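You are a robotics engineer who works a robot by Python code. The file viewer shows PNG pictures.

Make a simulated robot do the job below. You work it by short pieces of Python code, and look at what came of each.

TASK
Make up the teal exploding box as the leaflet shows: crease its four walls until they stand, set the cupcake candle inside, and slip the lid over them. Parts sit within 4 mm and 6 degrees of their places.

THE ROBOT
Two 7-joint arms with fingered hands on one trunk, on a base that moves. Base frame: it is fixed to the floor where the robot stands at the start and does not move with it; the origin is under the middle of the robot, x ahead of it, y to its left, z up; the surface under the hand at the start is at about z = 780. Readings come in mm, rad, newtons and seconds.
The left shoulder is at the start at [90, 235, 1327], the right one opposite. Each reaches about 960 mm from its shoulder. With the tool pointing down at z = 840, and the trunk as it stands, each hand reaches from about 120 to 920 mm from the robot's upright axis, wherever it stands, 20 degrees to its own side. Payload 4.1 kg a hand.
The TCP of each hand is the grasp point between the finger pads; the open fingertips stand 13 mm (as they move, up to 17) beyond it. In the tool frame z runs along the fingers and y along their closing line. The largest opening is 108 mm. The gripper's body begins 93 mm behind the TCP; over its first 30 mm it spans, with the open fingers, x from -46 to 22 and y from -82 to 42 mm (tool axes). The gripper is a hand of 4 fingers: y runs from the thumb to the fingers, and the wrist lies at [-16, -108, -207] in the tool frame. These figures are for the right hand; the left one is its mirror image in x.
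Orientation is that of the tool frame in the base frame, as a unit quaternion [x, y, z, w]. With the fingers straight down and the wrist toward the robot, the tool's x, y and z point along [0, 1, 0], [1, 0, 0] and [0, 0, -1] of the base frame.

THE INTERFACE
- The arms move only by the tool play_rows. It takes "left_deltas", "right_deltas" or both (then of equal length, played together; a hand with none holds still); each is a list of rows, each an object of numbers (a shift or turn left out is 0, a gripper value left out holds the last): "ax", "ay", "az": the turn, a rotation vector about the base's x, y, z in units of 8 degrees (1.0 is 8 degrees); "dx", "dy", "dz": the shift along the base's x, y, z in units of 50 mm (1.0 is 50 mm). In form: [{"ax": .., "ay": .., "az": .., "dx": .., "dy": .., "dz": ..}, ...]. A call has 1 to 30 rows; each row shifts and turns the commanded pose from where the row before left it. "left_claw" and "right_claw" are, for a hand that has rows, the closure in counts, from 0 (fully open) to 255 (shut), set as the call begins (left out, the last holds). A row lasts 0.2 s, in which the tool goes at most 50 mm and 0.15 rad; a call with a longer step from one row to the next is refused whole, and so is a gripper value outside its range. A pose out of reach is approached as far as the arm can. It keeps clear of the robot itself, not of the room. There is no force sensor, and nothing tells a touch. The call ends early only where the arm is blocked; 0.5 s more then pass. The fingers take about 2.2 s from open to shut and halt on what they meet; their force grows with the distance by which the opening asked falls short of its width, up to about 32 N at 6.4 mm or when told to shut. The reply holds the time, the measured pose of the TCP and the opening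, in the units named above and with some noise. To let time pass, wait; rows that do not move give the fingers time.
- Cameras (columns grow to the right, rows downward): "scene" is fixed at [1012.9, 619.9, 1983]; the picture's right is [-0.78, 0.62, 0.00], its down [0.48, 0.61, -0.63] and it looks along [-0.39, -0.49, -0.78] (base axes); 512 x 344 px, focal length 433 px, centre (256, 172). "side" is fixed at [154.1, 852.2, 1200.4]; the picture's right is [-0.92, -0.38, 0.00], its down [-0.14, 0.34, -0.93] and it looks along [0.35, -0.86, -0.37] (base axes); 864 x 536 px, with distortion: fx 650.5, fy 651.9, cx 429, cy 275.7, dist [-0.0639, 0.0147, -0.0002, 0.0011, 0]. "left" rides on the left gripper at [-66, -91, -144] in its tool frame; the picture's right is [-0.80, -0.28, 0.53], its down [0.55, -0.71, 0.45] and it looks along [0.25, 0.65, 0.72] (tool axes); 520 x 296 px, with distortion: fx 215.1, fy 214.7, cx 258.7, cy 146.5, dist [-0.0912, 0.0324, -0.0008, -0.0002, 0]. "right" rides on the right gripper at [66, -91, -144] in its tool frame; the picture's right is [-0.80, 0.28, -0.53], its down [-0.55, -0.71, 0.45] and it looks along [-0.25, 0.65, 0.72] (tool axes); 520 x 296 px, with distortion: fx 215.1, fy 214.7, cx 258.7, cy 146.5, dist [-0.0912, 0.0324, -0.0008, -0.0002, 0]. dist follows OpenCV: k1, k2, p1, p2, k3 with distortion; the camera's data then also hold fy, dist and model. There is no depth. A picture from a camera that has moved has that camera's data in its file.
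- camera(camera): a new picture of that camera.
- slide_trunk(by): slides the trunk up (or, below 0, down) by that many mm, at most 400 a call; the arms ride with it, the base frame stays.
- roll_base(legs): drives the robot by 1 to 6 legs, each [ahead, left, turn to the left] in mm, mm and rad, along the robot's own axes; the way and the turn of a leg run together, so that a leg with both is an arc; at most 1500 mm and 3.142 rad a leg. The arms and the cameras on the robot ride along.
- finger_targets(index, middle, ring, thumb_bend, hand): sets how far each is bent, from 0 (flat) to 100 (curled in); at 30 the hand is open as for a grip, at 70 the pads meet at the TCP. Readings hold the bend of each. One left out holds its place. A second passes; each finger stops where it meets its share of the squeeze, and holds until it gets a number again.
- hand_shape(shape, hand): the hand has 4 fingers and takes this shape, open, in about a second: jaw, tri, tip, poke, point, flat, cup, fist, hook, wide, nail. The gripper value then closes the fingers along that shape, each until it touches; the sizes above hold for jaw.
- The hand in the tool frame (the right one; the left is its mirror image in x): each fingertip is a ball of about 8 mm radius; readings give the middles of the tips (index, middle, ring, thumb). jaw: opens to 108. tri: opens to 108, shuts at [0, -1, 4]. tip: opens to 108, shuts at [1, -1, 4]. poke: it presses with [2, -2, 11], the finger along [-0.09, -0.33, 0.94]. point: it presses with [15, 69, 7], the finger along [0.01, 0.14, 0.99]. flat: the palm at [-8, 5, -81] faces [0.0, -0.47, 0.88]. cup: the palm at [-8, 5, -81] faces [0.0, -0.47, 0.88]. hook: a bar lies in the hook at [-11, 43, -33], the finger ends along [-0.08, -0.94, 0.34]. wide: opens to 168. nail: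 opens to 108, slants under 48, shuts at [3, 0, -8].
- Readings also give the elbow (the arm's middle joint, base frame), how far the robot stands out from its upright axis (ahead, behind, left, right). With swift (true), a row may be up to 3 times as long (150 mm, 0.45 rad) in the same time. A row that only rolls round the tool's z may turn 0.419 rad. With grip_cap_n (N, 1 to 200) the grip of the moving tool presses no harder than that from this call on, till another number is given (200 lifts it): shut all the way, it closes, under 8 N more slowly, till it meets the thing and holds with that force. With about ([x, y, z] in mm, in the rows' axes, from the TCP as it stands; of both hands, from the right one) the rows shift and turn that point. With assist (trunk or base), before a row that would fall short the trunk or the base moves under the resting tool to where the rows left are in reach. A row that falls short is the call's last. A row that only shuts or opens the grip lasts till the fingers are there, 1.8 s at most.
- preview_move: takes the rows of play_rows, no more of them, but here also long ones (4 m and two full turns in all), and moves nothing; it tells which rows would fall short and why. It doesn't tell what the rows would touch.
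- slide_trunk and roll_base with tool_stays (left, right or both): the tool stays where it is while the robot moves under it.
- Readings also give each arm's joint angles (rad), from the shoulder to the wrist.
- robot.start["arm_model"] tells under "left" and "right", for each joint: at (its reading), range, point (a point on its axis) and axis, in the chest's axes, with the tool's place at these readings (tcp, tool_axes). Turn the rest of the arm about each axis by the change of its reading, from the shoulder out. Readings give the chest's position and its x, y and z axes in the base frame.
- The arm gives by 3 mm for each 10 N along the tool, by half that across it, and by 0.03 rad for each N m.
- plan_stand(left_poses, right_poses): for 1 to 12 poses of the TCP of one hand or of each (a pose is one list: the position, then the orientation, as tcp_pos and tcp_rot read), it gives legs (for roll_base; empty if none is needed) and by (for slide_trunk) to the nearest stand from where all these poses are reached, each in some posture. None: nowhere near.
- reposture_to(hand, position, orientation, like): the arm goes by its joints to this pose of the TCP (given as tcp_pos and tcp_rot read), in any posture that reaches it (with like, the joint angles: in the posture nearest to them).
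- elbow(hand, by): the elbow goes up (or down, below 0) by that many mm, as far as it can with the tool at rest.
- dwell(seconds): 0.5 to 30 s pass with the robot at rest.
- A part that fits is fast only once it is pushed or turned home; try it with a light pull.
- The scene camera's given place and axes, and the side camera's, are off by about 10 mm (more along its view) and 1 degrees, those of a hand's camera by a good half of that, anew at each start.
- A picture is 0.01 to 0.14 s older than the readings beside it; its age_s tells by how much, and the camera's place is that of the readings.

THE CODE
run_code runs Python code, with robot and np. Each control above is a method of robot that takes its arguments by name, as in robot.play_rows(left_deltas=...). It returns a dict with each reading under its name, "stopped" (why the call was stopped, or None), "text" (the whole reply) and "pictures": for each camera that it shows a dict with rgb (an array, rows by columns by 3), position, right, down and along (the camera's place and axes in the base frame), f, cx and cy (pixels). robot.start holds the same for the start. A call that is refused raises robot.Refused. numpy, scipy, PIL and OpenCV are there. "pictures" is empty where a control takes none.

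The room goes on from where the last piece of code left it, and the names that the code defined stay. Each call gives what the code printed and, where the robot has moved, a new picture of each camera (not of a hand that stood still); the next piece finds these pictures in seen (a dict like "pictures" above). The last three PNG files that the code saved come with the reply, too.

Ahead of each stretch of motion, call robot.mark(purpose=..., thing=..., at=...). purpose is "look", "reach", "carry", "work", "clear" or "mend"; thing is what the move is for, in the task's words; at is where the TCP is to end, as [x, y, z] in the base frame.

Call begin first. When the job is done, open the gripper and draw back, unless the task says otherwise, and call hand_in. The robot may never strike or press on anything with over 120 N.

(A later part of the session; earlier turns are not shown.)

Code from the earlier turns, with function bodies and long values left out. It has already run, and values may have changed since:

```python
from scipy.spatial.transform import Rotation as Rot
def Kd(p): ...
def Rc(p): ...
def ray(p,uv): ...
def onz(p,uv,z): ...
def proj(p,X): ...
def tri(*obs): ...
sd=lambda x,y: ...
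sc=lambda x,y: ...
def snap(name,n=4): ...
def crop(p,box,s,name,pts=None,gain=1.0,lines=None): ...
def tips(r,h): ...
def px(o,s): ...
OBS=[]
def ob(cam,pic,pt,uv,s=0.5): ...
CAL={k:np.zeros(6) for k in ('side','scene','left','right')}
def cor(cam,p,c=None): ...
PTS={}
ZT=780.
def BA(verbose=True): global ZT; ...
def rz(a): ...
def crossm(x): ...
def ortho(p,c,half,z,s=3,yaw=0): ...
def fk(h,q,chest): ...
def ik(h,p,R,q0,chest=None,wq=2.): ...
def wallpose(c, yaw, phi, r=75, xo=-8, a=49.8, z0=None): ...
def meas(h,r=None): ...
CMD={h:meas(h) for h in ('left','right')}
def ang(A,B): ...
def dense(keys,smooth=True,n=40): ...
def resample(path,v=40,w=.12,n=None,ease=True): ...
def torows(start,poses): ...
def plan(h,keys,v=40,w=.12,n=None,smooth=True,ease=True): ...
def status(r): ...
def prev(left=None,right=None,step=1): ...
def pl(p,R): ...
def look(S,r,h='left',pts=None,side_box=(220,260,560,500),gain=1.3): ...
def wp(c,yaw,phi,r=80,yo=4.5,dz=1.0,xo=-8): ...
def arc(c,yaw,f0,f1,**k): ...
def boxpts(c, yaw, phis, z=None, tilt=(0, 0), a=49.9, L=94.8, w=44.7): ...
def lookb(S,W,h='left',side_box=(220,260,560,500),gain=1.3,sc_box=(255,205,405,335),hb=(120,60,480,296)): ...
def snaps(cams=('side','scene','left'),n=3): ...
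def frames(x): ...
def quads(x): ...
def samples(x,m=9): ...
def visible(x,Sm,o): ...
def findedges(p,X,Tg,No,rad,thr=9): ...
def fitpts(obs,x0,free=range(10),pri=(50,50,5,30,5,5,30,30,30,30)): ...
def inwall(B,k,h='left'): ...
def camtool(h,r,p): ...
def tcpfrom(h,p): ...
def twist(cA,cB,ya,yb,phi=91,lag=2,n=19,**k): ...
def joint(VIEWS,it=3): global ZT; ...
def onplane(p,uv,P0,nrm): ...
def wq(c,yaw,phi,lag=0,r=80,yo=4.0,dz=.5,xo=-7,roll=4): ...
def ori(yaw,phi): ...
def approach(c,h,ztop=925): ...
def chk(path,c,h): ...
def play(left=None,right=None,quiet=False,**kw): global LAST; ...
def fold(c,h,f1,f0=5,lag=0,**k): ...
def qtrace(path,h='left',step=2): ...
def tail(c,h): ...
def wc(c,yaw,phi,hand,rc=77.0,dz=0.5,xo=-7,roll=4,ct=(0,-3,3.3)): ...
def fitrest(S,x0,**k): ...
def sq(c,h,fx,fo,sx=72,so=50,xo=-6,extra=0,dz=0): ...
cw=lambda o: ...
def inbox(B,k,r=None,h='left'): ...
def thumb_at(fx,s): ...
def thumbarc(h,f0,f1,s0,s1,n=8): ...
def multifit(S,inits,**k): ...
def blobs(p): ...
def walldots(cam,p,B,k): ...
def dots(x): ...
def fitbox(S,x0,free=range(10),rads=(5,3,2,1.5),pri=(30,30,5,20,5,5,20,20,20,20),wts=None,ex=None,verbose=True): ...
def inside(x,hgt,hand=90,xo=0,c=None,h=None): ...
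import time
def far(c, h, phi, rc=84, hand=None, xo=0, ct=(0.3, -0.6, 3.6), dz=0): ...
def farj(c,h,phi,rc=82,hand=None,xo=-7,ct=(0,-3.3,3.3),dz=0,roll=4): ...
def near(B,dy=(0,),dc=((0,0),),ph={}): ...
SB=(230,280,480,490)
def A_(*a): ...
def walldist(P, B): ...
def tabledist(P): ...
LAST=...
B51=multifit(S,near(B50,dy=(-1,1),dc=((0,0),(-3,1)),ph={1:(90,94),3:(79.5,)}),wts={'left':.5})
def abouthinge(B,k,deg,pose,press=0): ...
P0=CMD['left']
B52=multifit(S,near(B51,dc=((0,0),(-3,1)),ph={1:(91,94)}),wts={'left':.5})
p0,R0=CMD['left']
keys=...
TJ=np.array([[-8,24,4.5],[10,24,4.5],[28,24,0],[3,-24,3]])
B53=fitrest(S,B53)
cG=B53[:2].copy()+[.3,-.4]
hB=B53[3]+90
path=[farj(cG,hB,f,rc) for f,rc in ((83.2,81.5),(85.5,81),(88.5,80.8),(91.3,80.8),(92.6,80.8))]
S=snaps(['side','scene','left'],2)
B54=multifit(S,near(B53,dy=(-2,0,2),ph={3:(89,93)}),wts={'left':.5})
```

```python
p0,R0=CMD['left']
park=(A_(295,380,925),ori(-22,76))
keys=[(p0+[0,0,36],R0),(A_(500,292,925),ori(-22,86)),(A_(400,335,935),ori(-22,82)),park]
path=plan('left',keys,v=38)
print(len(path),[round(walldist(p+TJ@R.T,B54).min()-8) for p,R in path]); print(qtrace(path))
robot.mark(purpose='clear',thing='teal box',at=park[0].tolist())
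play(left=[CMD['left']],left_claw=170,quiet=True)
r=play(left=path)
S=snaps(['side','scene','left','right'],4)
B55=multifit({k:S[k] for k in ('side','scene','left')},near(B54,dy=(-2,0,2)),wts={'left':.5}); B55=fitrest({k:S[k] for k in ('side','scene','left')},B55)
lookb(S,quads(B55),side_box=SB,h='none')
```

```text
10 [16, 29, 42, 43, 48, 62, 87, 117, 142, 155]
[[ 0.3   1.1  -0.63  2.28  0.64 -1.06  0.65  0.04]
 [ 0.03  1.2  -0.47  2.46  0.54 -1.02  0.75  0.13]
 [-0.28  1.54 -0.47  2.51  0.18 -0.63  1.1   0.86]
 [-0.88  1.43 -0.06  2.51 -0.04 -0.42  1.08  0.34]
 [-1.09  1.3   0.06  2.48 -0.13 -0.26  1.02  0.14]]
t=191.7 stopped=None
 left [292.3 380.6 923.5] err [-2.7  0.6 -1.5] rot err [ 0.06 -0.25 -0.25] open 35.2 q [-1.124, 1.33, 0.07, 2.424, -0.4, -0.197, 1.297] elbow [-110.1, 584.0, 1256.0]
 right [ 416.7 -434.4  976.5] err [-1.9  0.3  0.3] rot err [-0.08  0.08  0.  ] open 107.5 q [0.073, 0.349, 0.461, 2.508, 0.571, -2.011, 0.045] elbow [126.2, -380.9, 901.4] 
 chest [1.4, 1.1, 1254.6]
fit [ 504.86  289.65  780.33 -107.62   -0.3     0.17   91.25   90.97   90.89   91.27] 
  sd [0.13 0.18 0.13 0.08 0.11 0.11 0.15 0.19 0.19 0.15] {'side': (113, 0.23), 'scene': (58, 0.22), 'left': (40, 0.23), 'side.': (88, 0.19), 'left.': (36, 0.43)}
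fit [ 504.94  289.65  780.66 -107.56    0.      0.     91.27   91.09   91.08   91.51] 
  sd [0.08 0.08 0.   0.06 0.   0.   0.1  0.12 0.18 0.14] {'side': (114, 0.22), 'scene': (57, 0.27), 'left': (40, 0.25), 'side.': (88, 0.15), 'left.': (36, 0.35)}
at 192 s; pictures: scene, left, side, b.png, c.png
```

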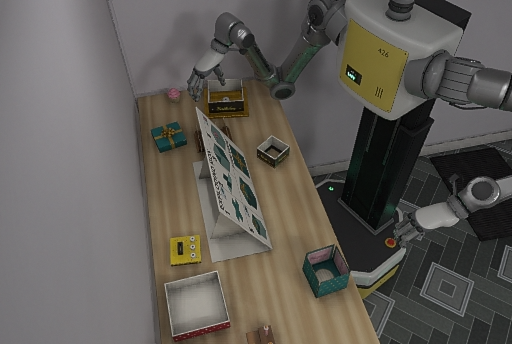

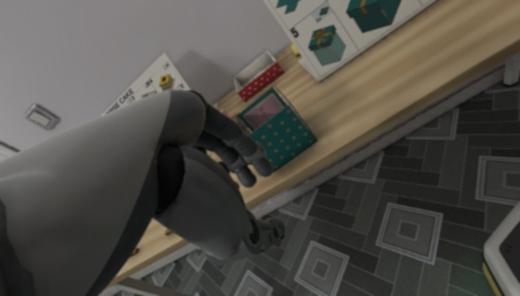

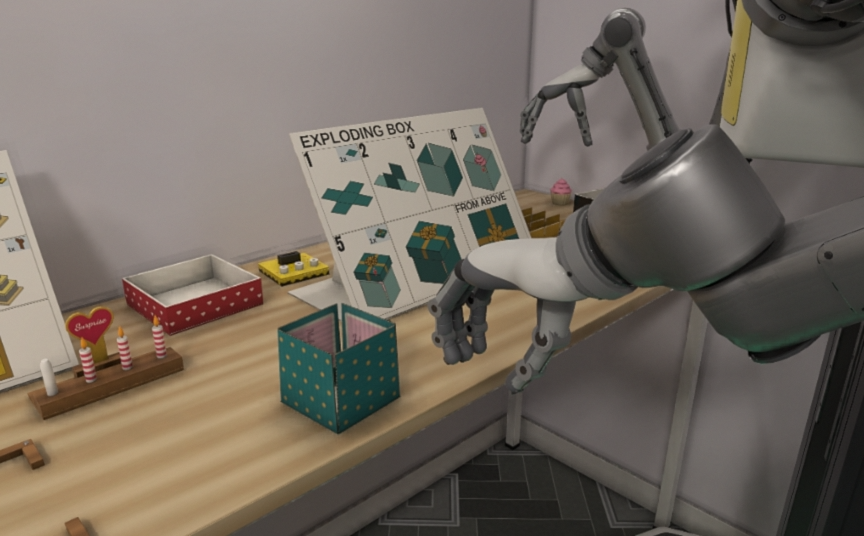

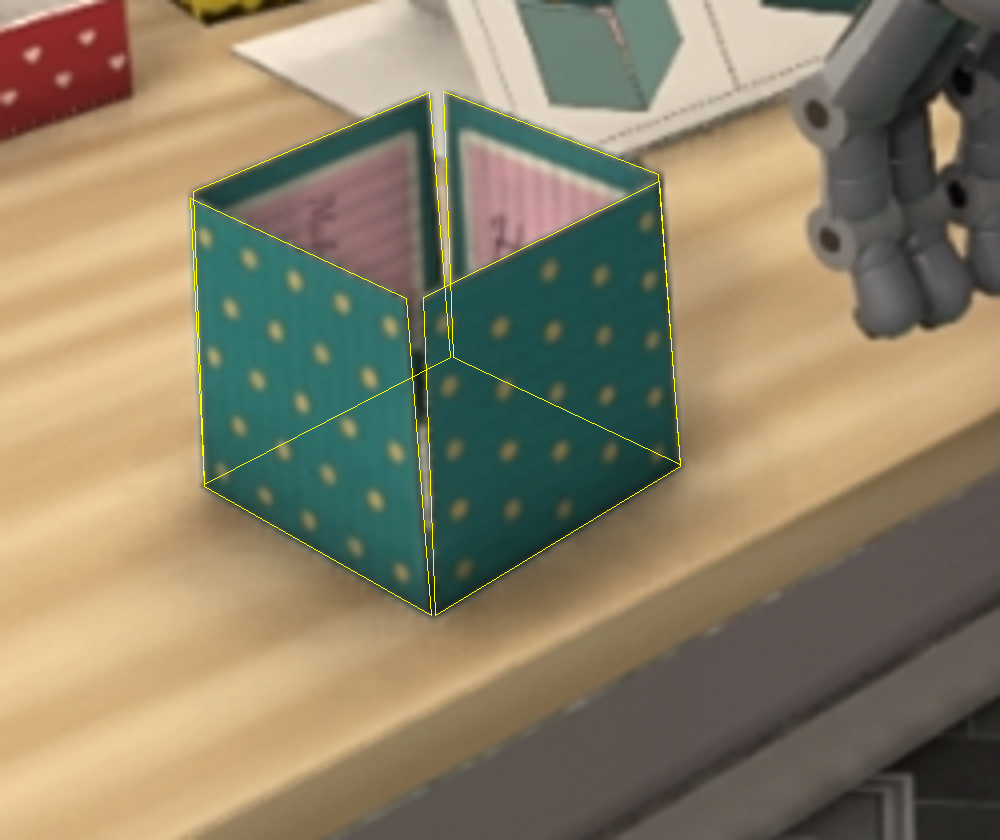

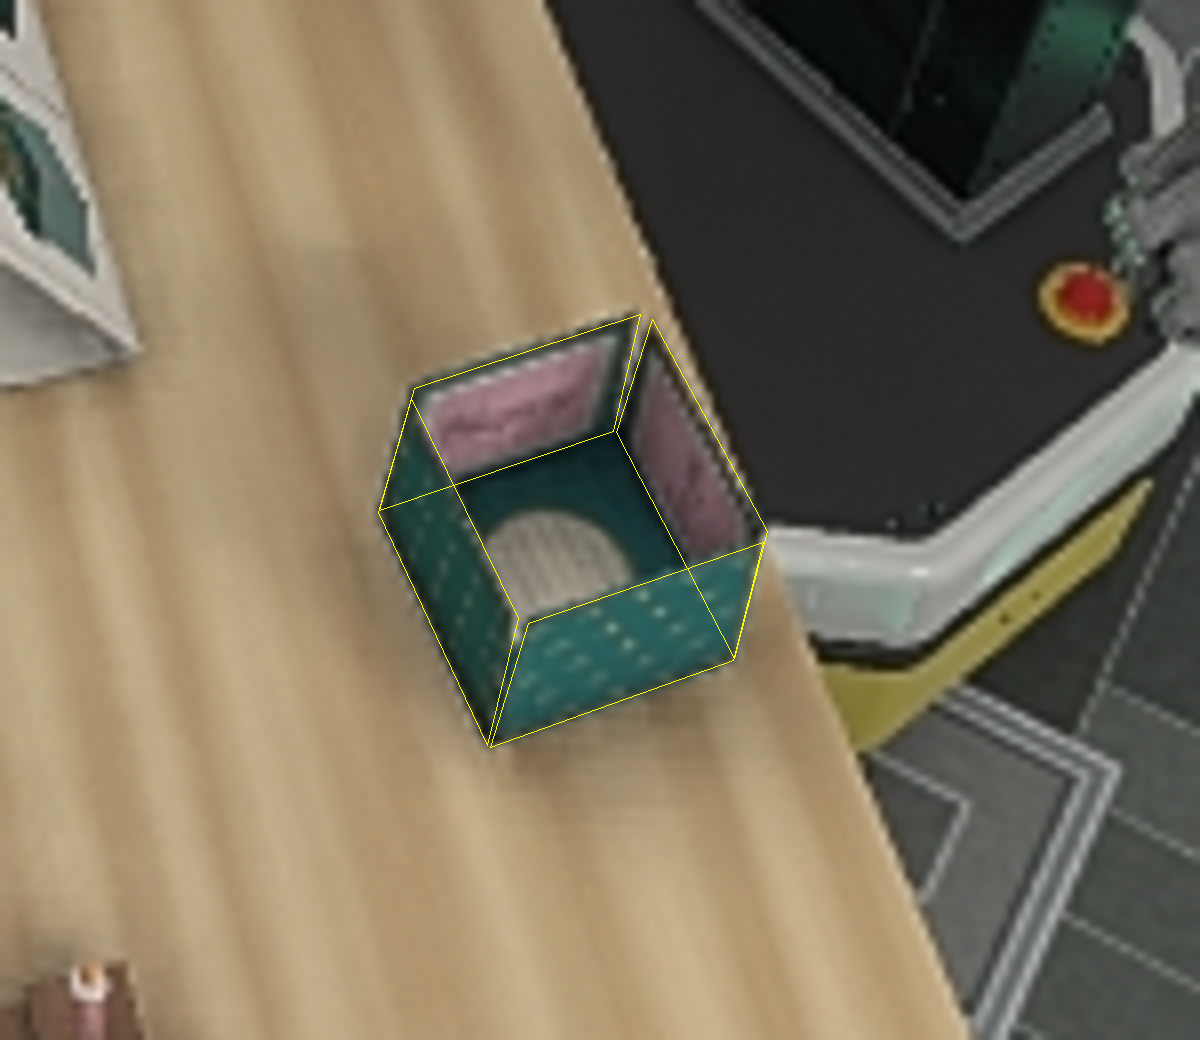

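```python
S=snaps(['side','scene','right'],8); SC=S
crop(S['side'],(535,165,590,215),16,'a.png')
crop(S['scene'],(145,75,235,165),10,'b.png')
crop(S['right'],(0,0,520,296),3,'c.png')
```

```text
at 192 s; pictures: a.png, b.png, c.png
```

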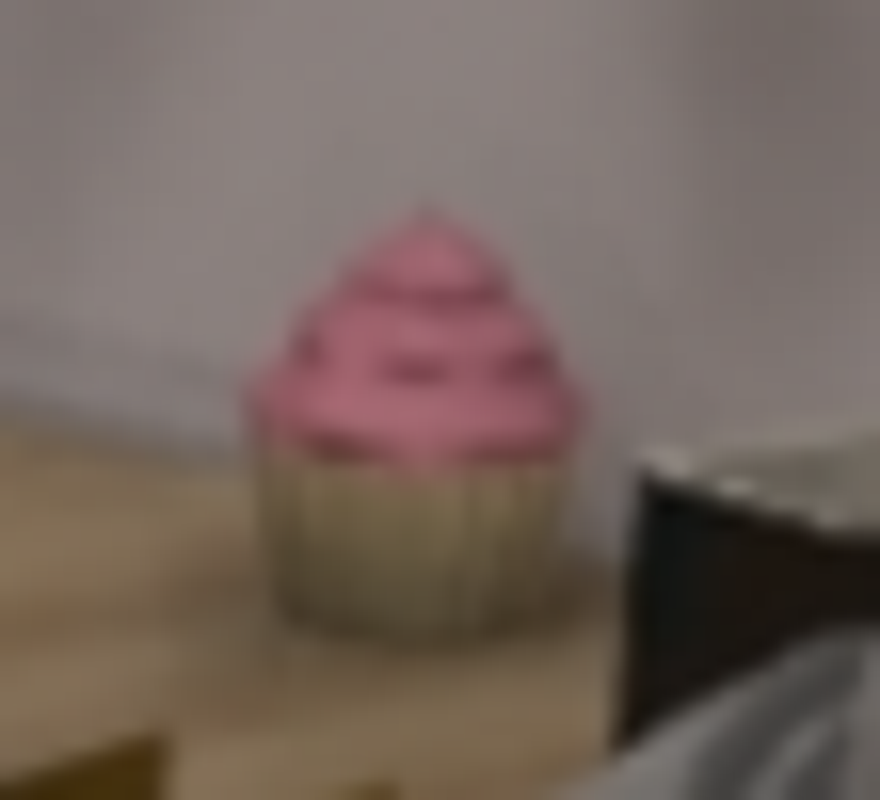

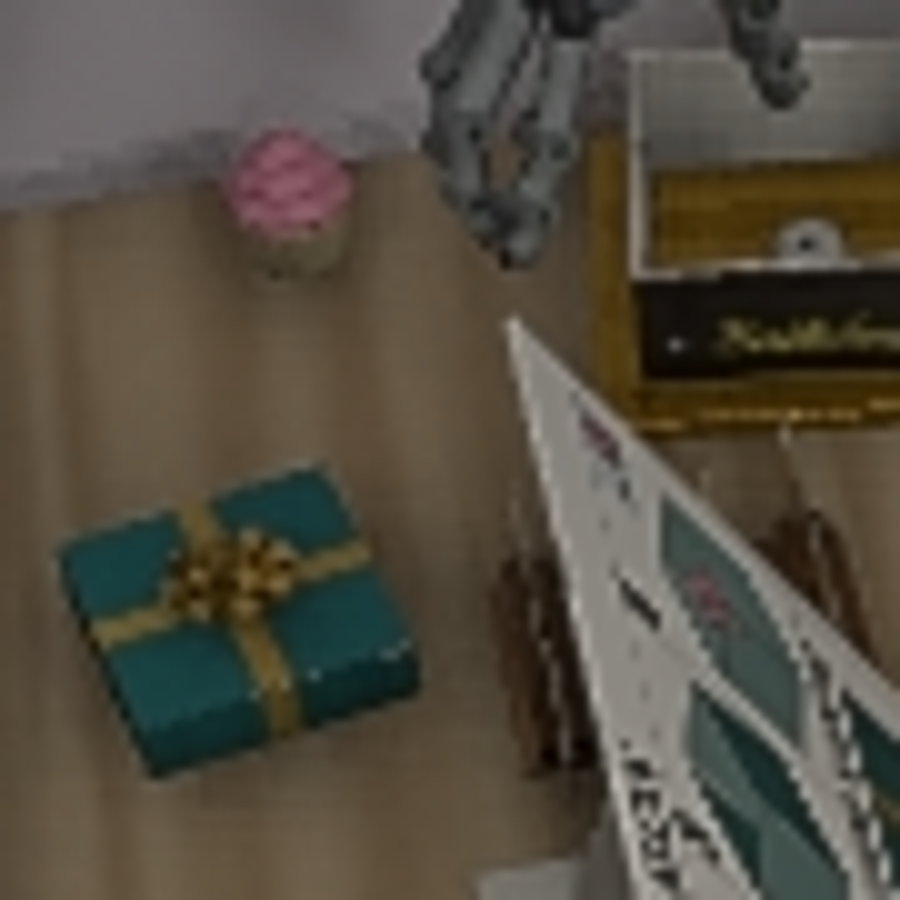

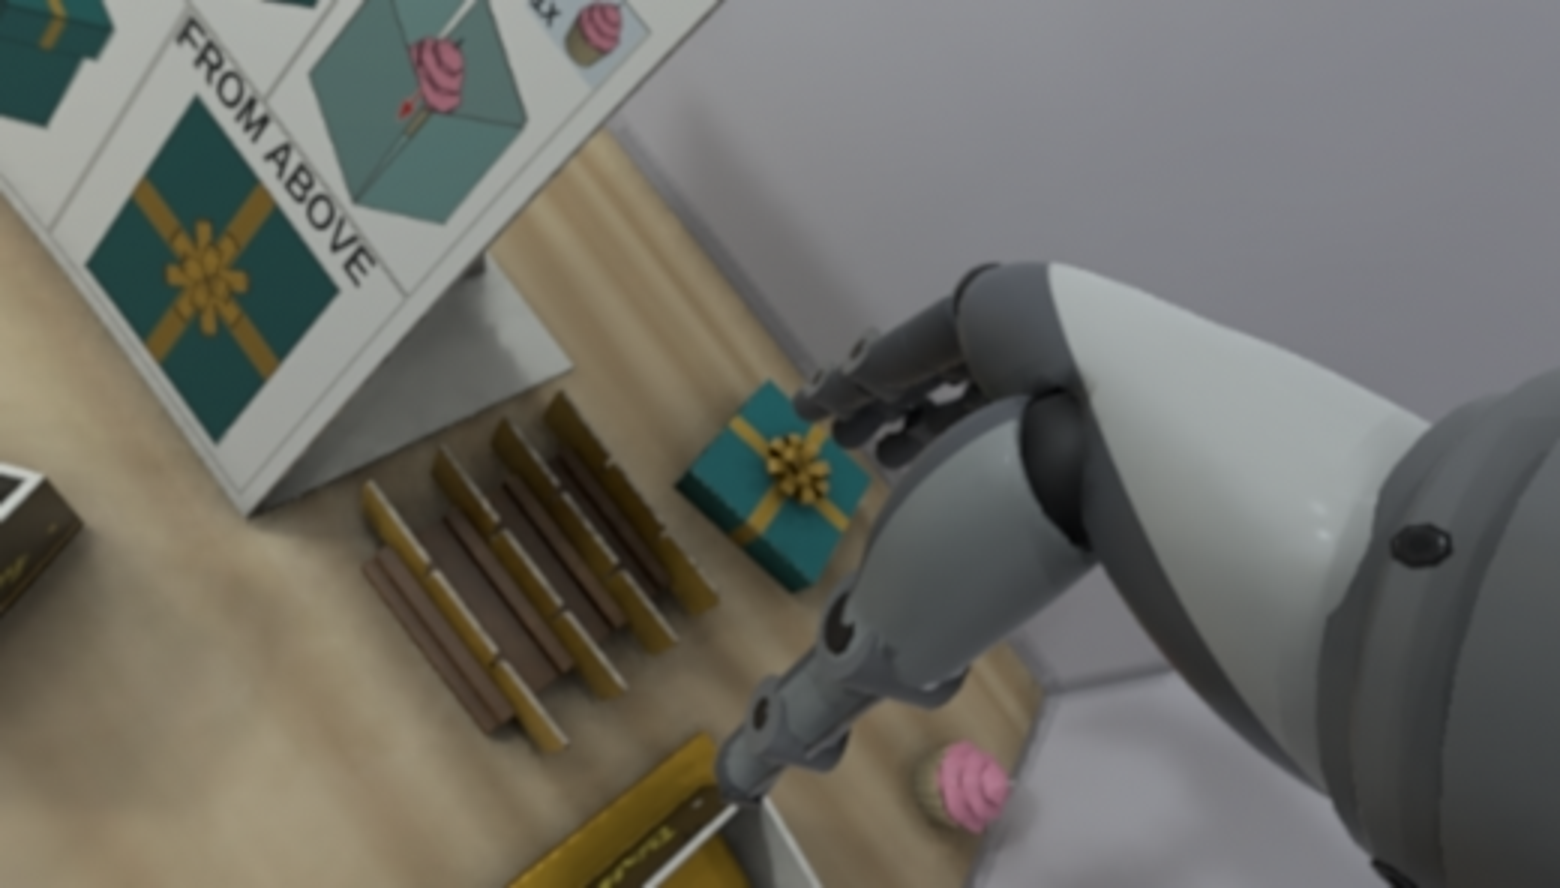

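```python
ps,pc,pr=[cor(k,S[k]) for k in ('side','scene','right')]
fs=px((535,165),16); fc=px((145,75),10); fr=px((0,0),3)
print('rim',tri((ps,fs(416,405)),(pc,fc(290,190)),(pr,fr(962,787))),tri((ps,fs(416,405)),(pc,fc(290,190))))
print('apex',tri((ps,fs(428,210)),(pr,fr(1008,787))))
print('base',onz(ps,fs(422,605),ZT))
print(CAL)
print({k:v.round(1) for k,v in PTS.items()})
print([(o[0],o[2]) for o in OBS if o[0]=='right'])
crop(S['right'],(295,235,355,290),16,'c.png')
```

```text
rim (array([ 447.93, -680.17,  810.97]), [2.3, 2.3, 3.3]) (array([ 448.84, -681.96,  811.76]), [1.5, 1.5])
apex (array([ 447.03, -682.6 ,  842.33]), [1.2, 1.2])
base [ 445.85 -688.78  780.16]
{'side': array([-4.45,  3.33, -6.45,  0.  ,  0.  ,  0.  ]), 'scene': array([  1.04,   5.55, -10.44,  -0.01,   0.01,   0.01]), 'left': array([-3.93, -4.84,  5.78,  0.  , -0.  ,  0.  ]), 'right': array([ -1.43,   1.1 , -12.06,   0.01,  -0.  ,   0.  ])}
{'bb_top': array([ 386.2, -514.5,  848.3]), 'c0': array([647.2, 273.4, 781.3]), 'c1': array([623.9, 186.4, 781.2]), 'c10': array([577.8, 396.5, 781.2]), 'c11': array([557.4, 304.4, 781.3]), 'c2': array([530.1, 207. , 780.7]), 'c3': array([500.2, 117.4, 781.3]), 'c4': array([414.1, 140.8, 780.8]), 'c5': array([434.6, 233.8, 780.8]), 'c6': array([345.3, 264.2, 779.7]), 'c7': array([368.8, 351.7, 781.6]), 'c8': array([461.6, 330.2, 781.2]), 'c9': array([492.6, 420.2, 780.8]), 'gold': array([ 414.7, -508.2,  784.3]), 'l0': array([ 646.5, -453.7,  807.7]), 'l1': array([ 626.3, -558.5,  805.4]), 'l2': array([ 521. , -531.9,  808.9]), 'l3': array([ 542.1, -432.3,  804.4]), 'lf_bl': array([569. , 120.2, 783.3]), 'lf_br': array([ 401.5, -261.6,  784. ]), 'lf_foot_l': array([744.6,  44.1, 781.7]), 'lf_foot_r': array([ 577.1, -337.8,  781.7]), 'lf_tl': array([ 706.8,   59.3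, 1045.9]), 'lf_tr': array([ 538.5, -325.3, 1045. ]), 'rb_bl': array([957.5, 182.1, 825. ]), 'rb_br': array([900.6,  37.2, 824.6]), 'rb_fl': array([813. , 238.7, 824.6]), 'rb_fr': array([756.3,  93.7, 824. ]), 'y0': array([752.7, -52.6, 805.2]), 'y1': array([767.2, -27.9, 805.1]), 'y2': array([781.8,  -2.5, 805.1])}
[('right', array([ 479.29, -426.49, 1031.53])), ('right', array([ 479.89, -445.49, 1031.4 ])), ('right', array([ 479.6 , -463.2 , 1036.27])), ('right', array([ 357.2 , -442.5 , 1033.48])), ('right', 'lf_tr'), ('right', 'lf_br'), ('right', 'lf_foot_r'), ('right', 'gold'), ('right', 'bb_top'), ('right', 'l0'), ('right', 'l1'), ('right', 'l2'), ('right', 'l3')]
at 192 s; pictures: c.png
```

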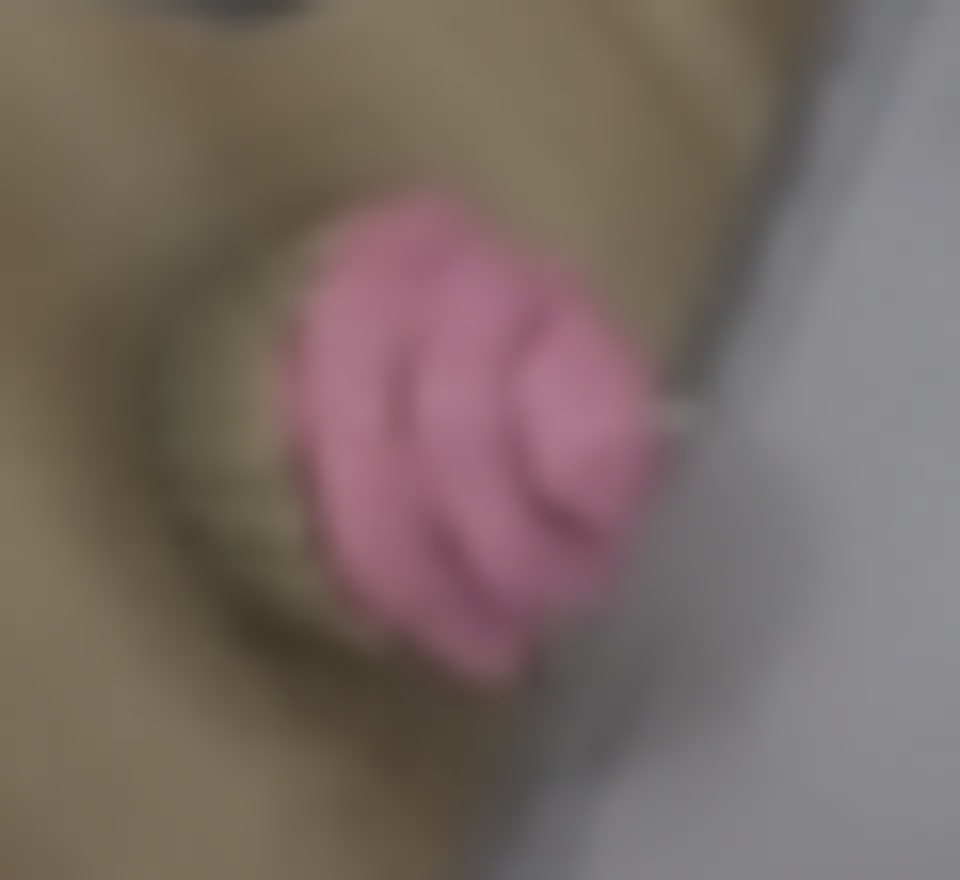

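```python
V2=np.array([.412,.911]); U2=np.array([.911,-.412])
for q in [(1045,690),(1005,785),(965,885)]:
    X=onz(pr,fr(*q),ZT); print('right',X,X[:2]@U2,X[:2]@V2)
for q in [(5,215),(150,190),(400,155)]:
    X=onz(pc,fc(*q),ZT); print('scene',X,X[:2]@U2,X[:2]@V2)
print('cup',np.array([448,-682])@U2,np.array([448,-682])@V2)
crop(S['side'],(410,220,630,420),6,'a.png',gain=1.5)
crop(S['scene'],(120,10,260,130),9,'b.png',gain=1.8)
crop(S['side'],(480,0,760,260),5,'c.png',gain=1.4)
```

```text
right [ 565.22 -787.13  780.16] 839.2102730707654 -484.20495832547977
right [ 474.52 -748.12  780.16] 740.5104185554777 -486.03111997617737
right [ 400.73 -718.81  780.16] 661.2183783088542 -489.73203334667033
scene [ 538.85 -774.56  780.16] 810.0057786803642 -483.6172337104177
scene [ 482.29 -751.62  780.16] 749.031916610713 -486.0200597479301
scene [ 386.07 -706.89  780.16] 642.9463380507995 -484.9177596998543
cup 689.1120000000001 -436.72600000000006
at 192 s; pictures: a.png, b.png, c.png
```

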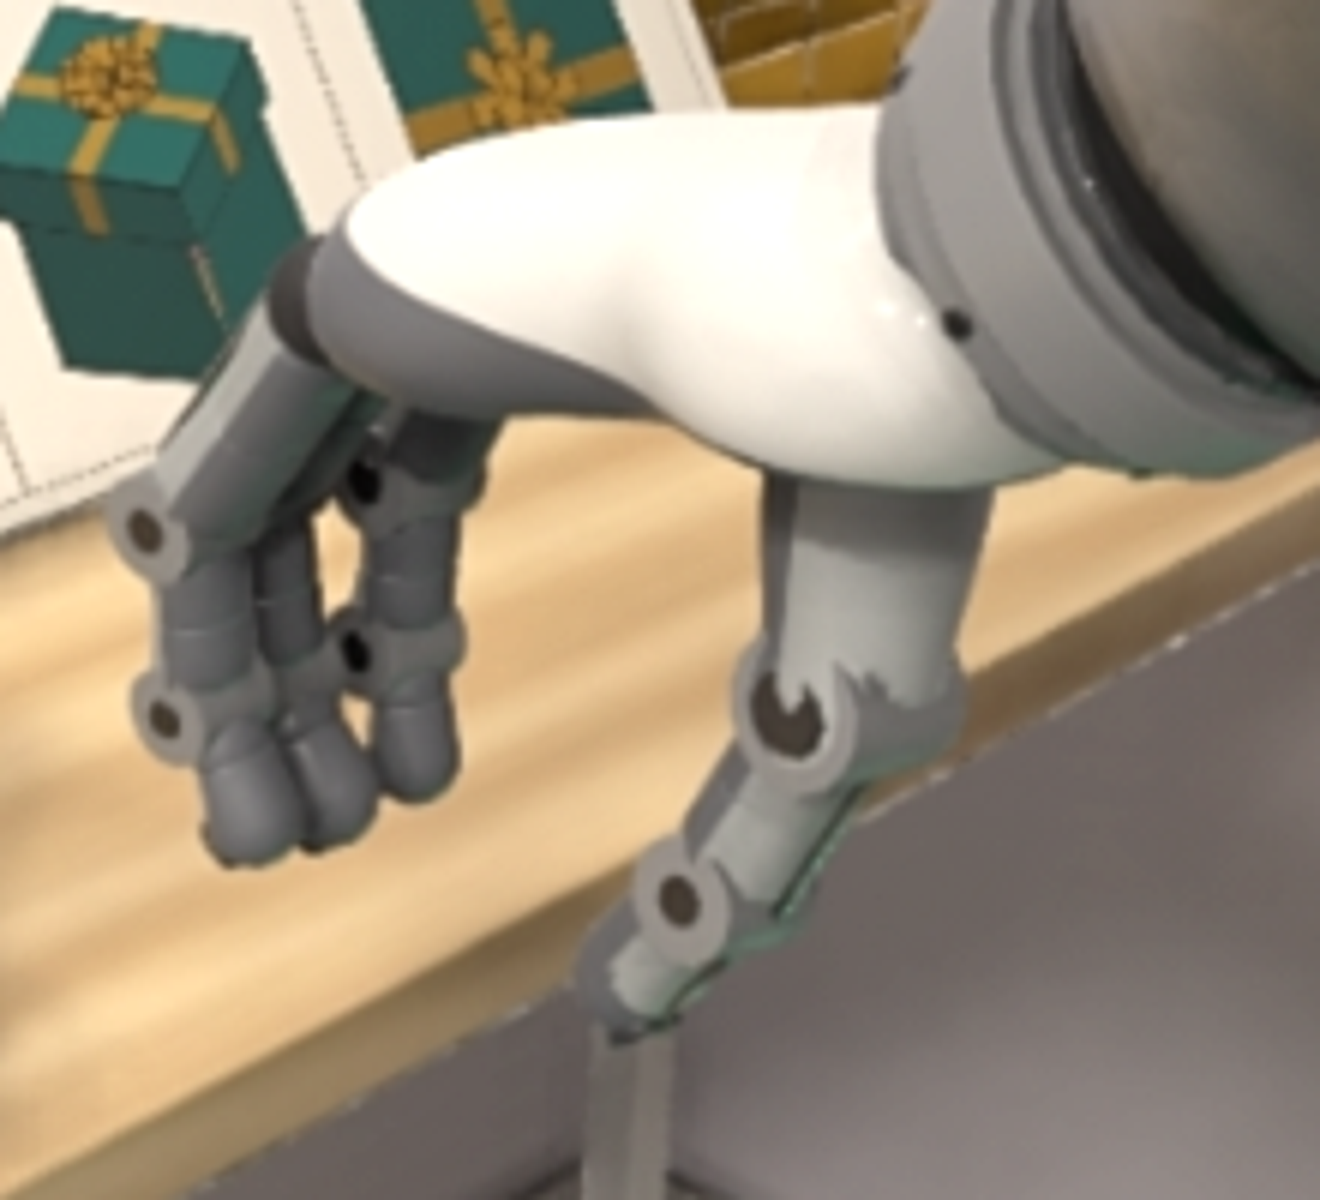

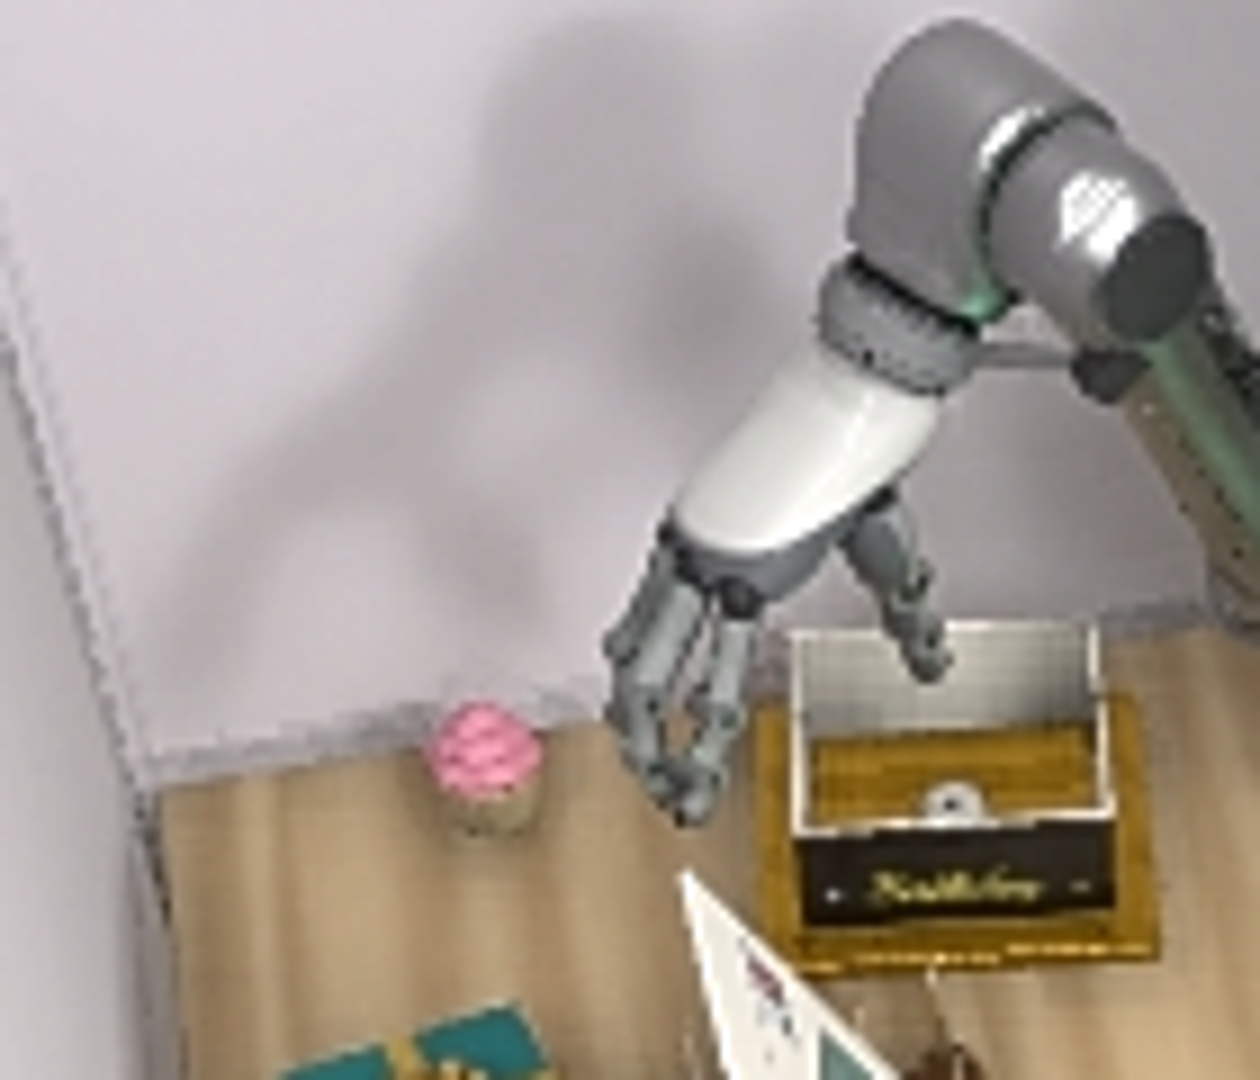

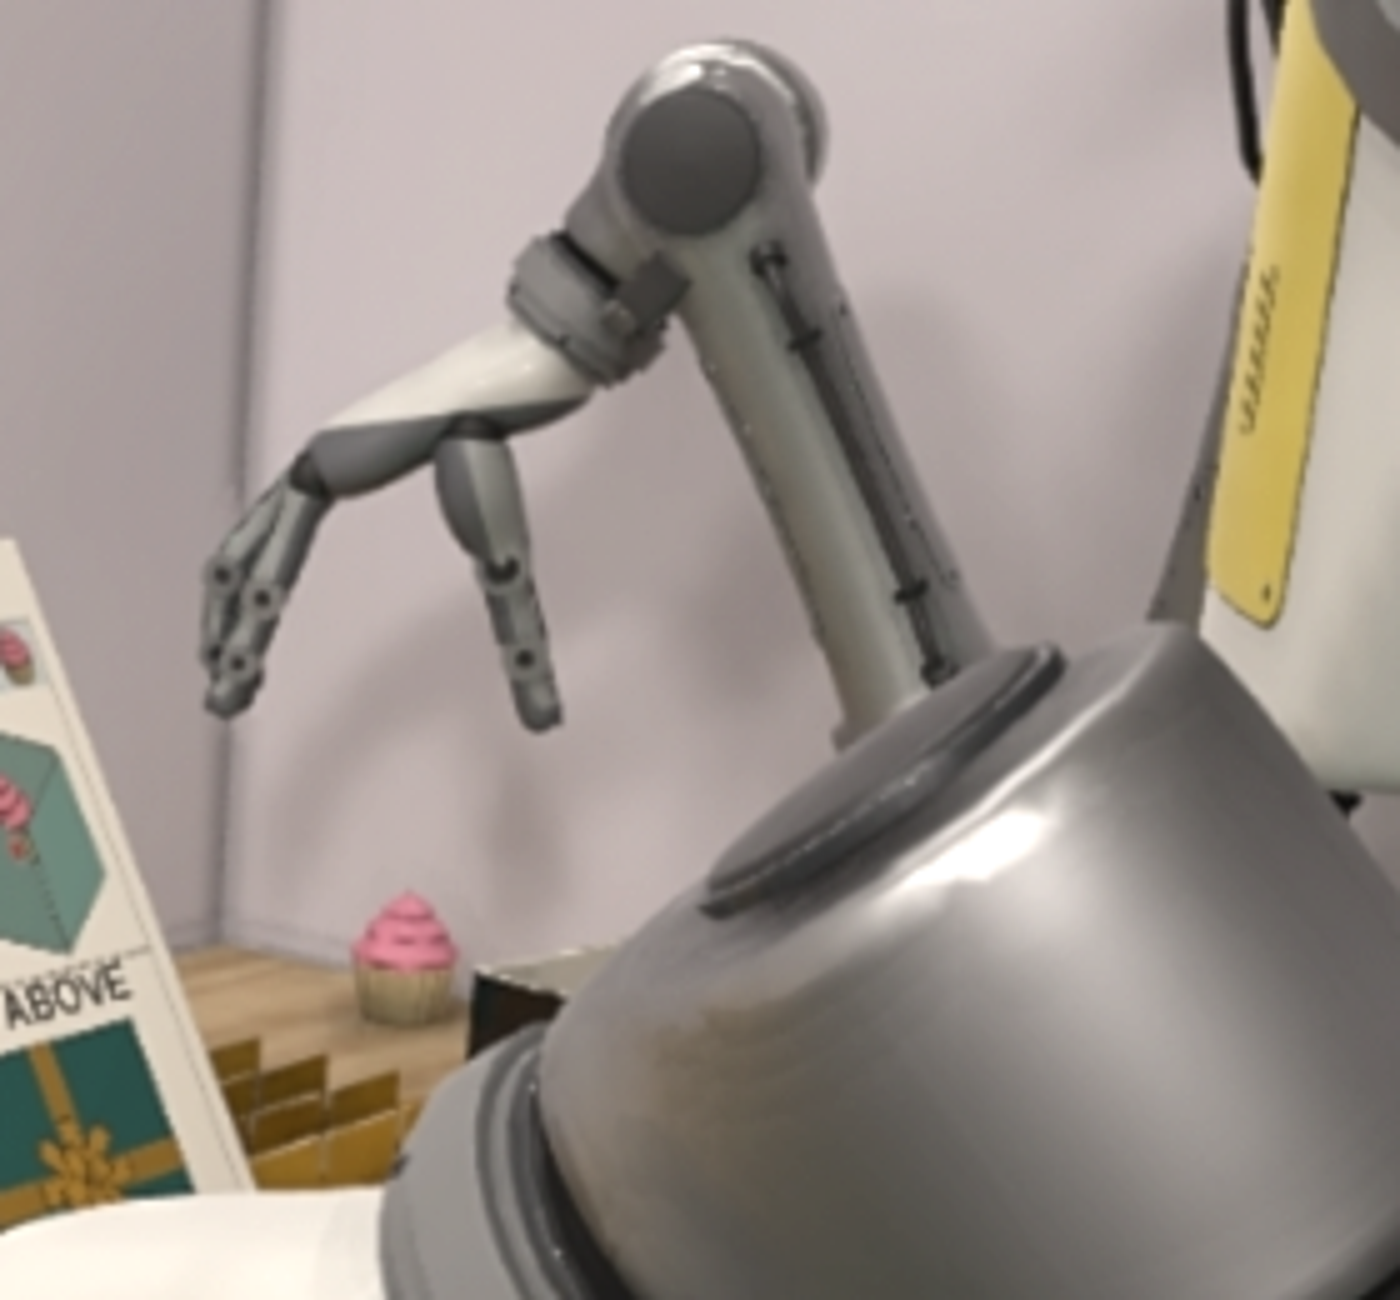

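```python
def intool(p,uv,h,x,pose=None):
    P,R=pose or meas(h); o,v=ray(p,uv); o=R.T@(o-P); v=R.T@v; return o+v*(x-o[0])/v[0]
f=px((480,0),5); fb=px((120,10),9); P,R=meas('right')
print('right tips',LAST['right_fingertips'])
for n,q,x in [('iMCP',(307,472),17),('iPIP',(262,597),22),('iDIP',(238,663),19),('itip',(222,700),9),('mPIP',(222,574),-1),('mDIP',(213,652),-1),('tbase',(478,435),10),('tMCP',(503,572),10),('tIP',(525,658),4),('ttip',(538,712),-7)]:
    print(n,intool(ps,f(*q),'right',x),intool(ps,f(*q),'right',x+10))
for n,q,q2 in [('iMCP',(307,472),(738,598)),('iPIP',(262,597),(722,715)),('iDIP',(238,663),(705,780)),('mPIP',(222,574),(652,710)),('tMCP',(503,572),(912,585)),('ttip',(538,712),(932,665))]:
    X,e=tri((ps,f(*q)),(pc,fb(*q2))); print(n,R.T@(X-P),e)
f=px((410,220),6); print('left tips',LAST['left_fingertips'],LAST['left_bend'])
for n,q,x in [('rMCP',(310,300),33),('rPIP',(145,532),41),('rDIP',(163,720),38),('rtip',(250,820),28),('iPIP',(365,483),-1),('iDIP',(355,650),0),('itip',(417,760),-8),('tMCP',(785,718),8),('tIP',(680,900),10),('ttip',(620,985),2)]:
    print(n,intool(ps,f(*q),'left',x),intool(ps,f(*q),'left',x+10))
# room corner
def vline(p,a,b):
    o,v1=ray(p,a); _,v2=ray(p,b); n=np.cross(v1,v2); n/=np.linalg.norm(n); return n,o
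f=px((480,0),5)
L=[vline(ps,f(265,100),f(222,900)),vline(pc,fb(0,350),fb(140,765)),vline(pr,fr(1055,690),fr(1170,670))]
X=np.linalg.lstsq(np.array([n[:2] for n,o in L]),np.array([n@o-n[2]*850 for n,o in L]),rcond=None); print(X[0],X[0]@U2,X[0]@V2,X[1],[n for n,o in L])
```

```text
right tips [[8.5, 61.2, 4.4], [-10.5, 61.8, 4.5], [-28.2, 61.5, -0.4], [-7.5, -60.9, 2.6]]
iMCP [ 17.    32.05 -87.84] [ 27.    29.75 -88.89]
iPIP [ 22.    46.08 -39.9 ] [ 32.    43.66 -41.33]
iDIP [ 19.    55.14 -13.16] [ 29.    52.65 -14.8 ]
itip [ 9.   63.44  3.62] [19.   60.91  1.86]
mPIP [ -1.    68.45 -44.76] [  9.    65.9  -46.13]
mDIP [ -1.    70.64 -13.63] [  9.    68.08 -15.24]
tbase [  10.   -31.7 -103.7] [  20.    -33.49 -104.62]
tMCP [ 10.   -45.06 -53.02] [ 20.   -46.75 -54.34]
tIP [  4.   -55.08 -19.93] [ 14.   -56.68 -21.5 ]
ttip [ -7.   -60.06   2.45] [  3.   -61.61   0.72]
iMCP [ 12.78  33.36 -87.06] [0.5, 0.5]
iPIP [ 14.71  47.81 -38.89] [0.0, 0.0]
iDIP [ 12.9   57.38 -11.48] [1.0, 1.0]
mPIP [  0.27  69.05 -44.07] [1.2, 1.2]
tMCP [  9.35 -45.04 -53.03] [0.1, 0.1]
ttip [ -4.54 -60.18   2.28] [0.4, 0.4]
left tips [[-8.9, 26.7, 3.8], [9.9, 25.6, 4.5], [27.4, 26.0, -0.2], [1.8, -26.4, 2.6]] [56.0, 57.0, 57.0, 57.0]
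rMCP [ 33.    33.35 -84.92] [ 43.    26.   -92.07]
rPIP [ 41.    45.67 -42.47] [ 51.    37.8  -50.99]
rDIP [ 38.    37.56 -13.81] [ 48.    29.98 -23.07]
rtip [28.   25.85  0.56] [38.   18.81 -8.83]
iPIP [ -1.    41.07 -38.94] [  9.    34.15 -46.64]
iDIP [  0.    34.71 -13.16] [ 10.    27.94 -21.54]
itip [-8.   24.3   3.77] [ 2.   17.93 -4.86]
tMCP [  8.   -38.88 -53.49] [ 18.   -43.88 -60.99]
tIP [ 10.   -33.73 -19.54] [ 20.   -38.89 -27.97]
ttip [  2.   -24.85   6.43] [ 12.   -30.13  -2.49]
[ 571.26 -805.72] 852.3721297199393 -498.6481096002176 [1.05] [array([0.97, 0.24, 0.  ]), array([ 0.96, -0.27, -0.04]), array([-0.87, -0.49, -0.03])]
at 192 s; pictures: none, as the robot has not moved
```

```python
robot.mark(purpose='reach',thing='cupcake candle',at=[448,-682,812])
LAST=robot.hand_shape(shape='tip',hand='right')
time.sleep(.5)
print(LAST['right_fingertips'],LAST['right_bend'])
S=snaps(['side','scene','right'],8); ST=S
P,R=meas('right'); T=tips(LAST,'right')
crop(S['side'],(510,70,610,160),14,'a.png',proj(cor('side',S['side']),T),gain=1.6)
crop(S['scene'],(175,45,245,115),16,'b.png',proj(cor('scene',S['scene']),T),gain=2)
crop(S['right'],(220,70,420,290),6,'c.png',proj(cor('right',S['right']),T),gain=1.6)
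```

```text
[[0.1, 61.2, 3.3], [-10.4, -4.2, -46.1], [-27.1, -6.9, -57.2], [-7.5, -60.9, 2.6]] [31.0, 90.0, 94.0, 31.0]
at 193 s; pictures: scene, right, side, a.png, b.png, c.png
```

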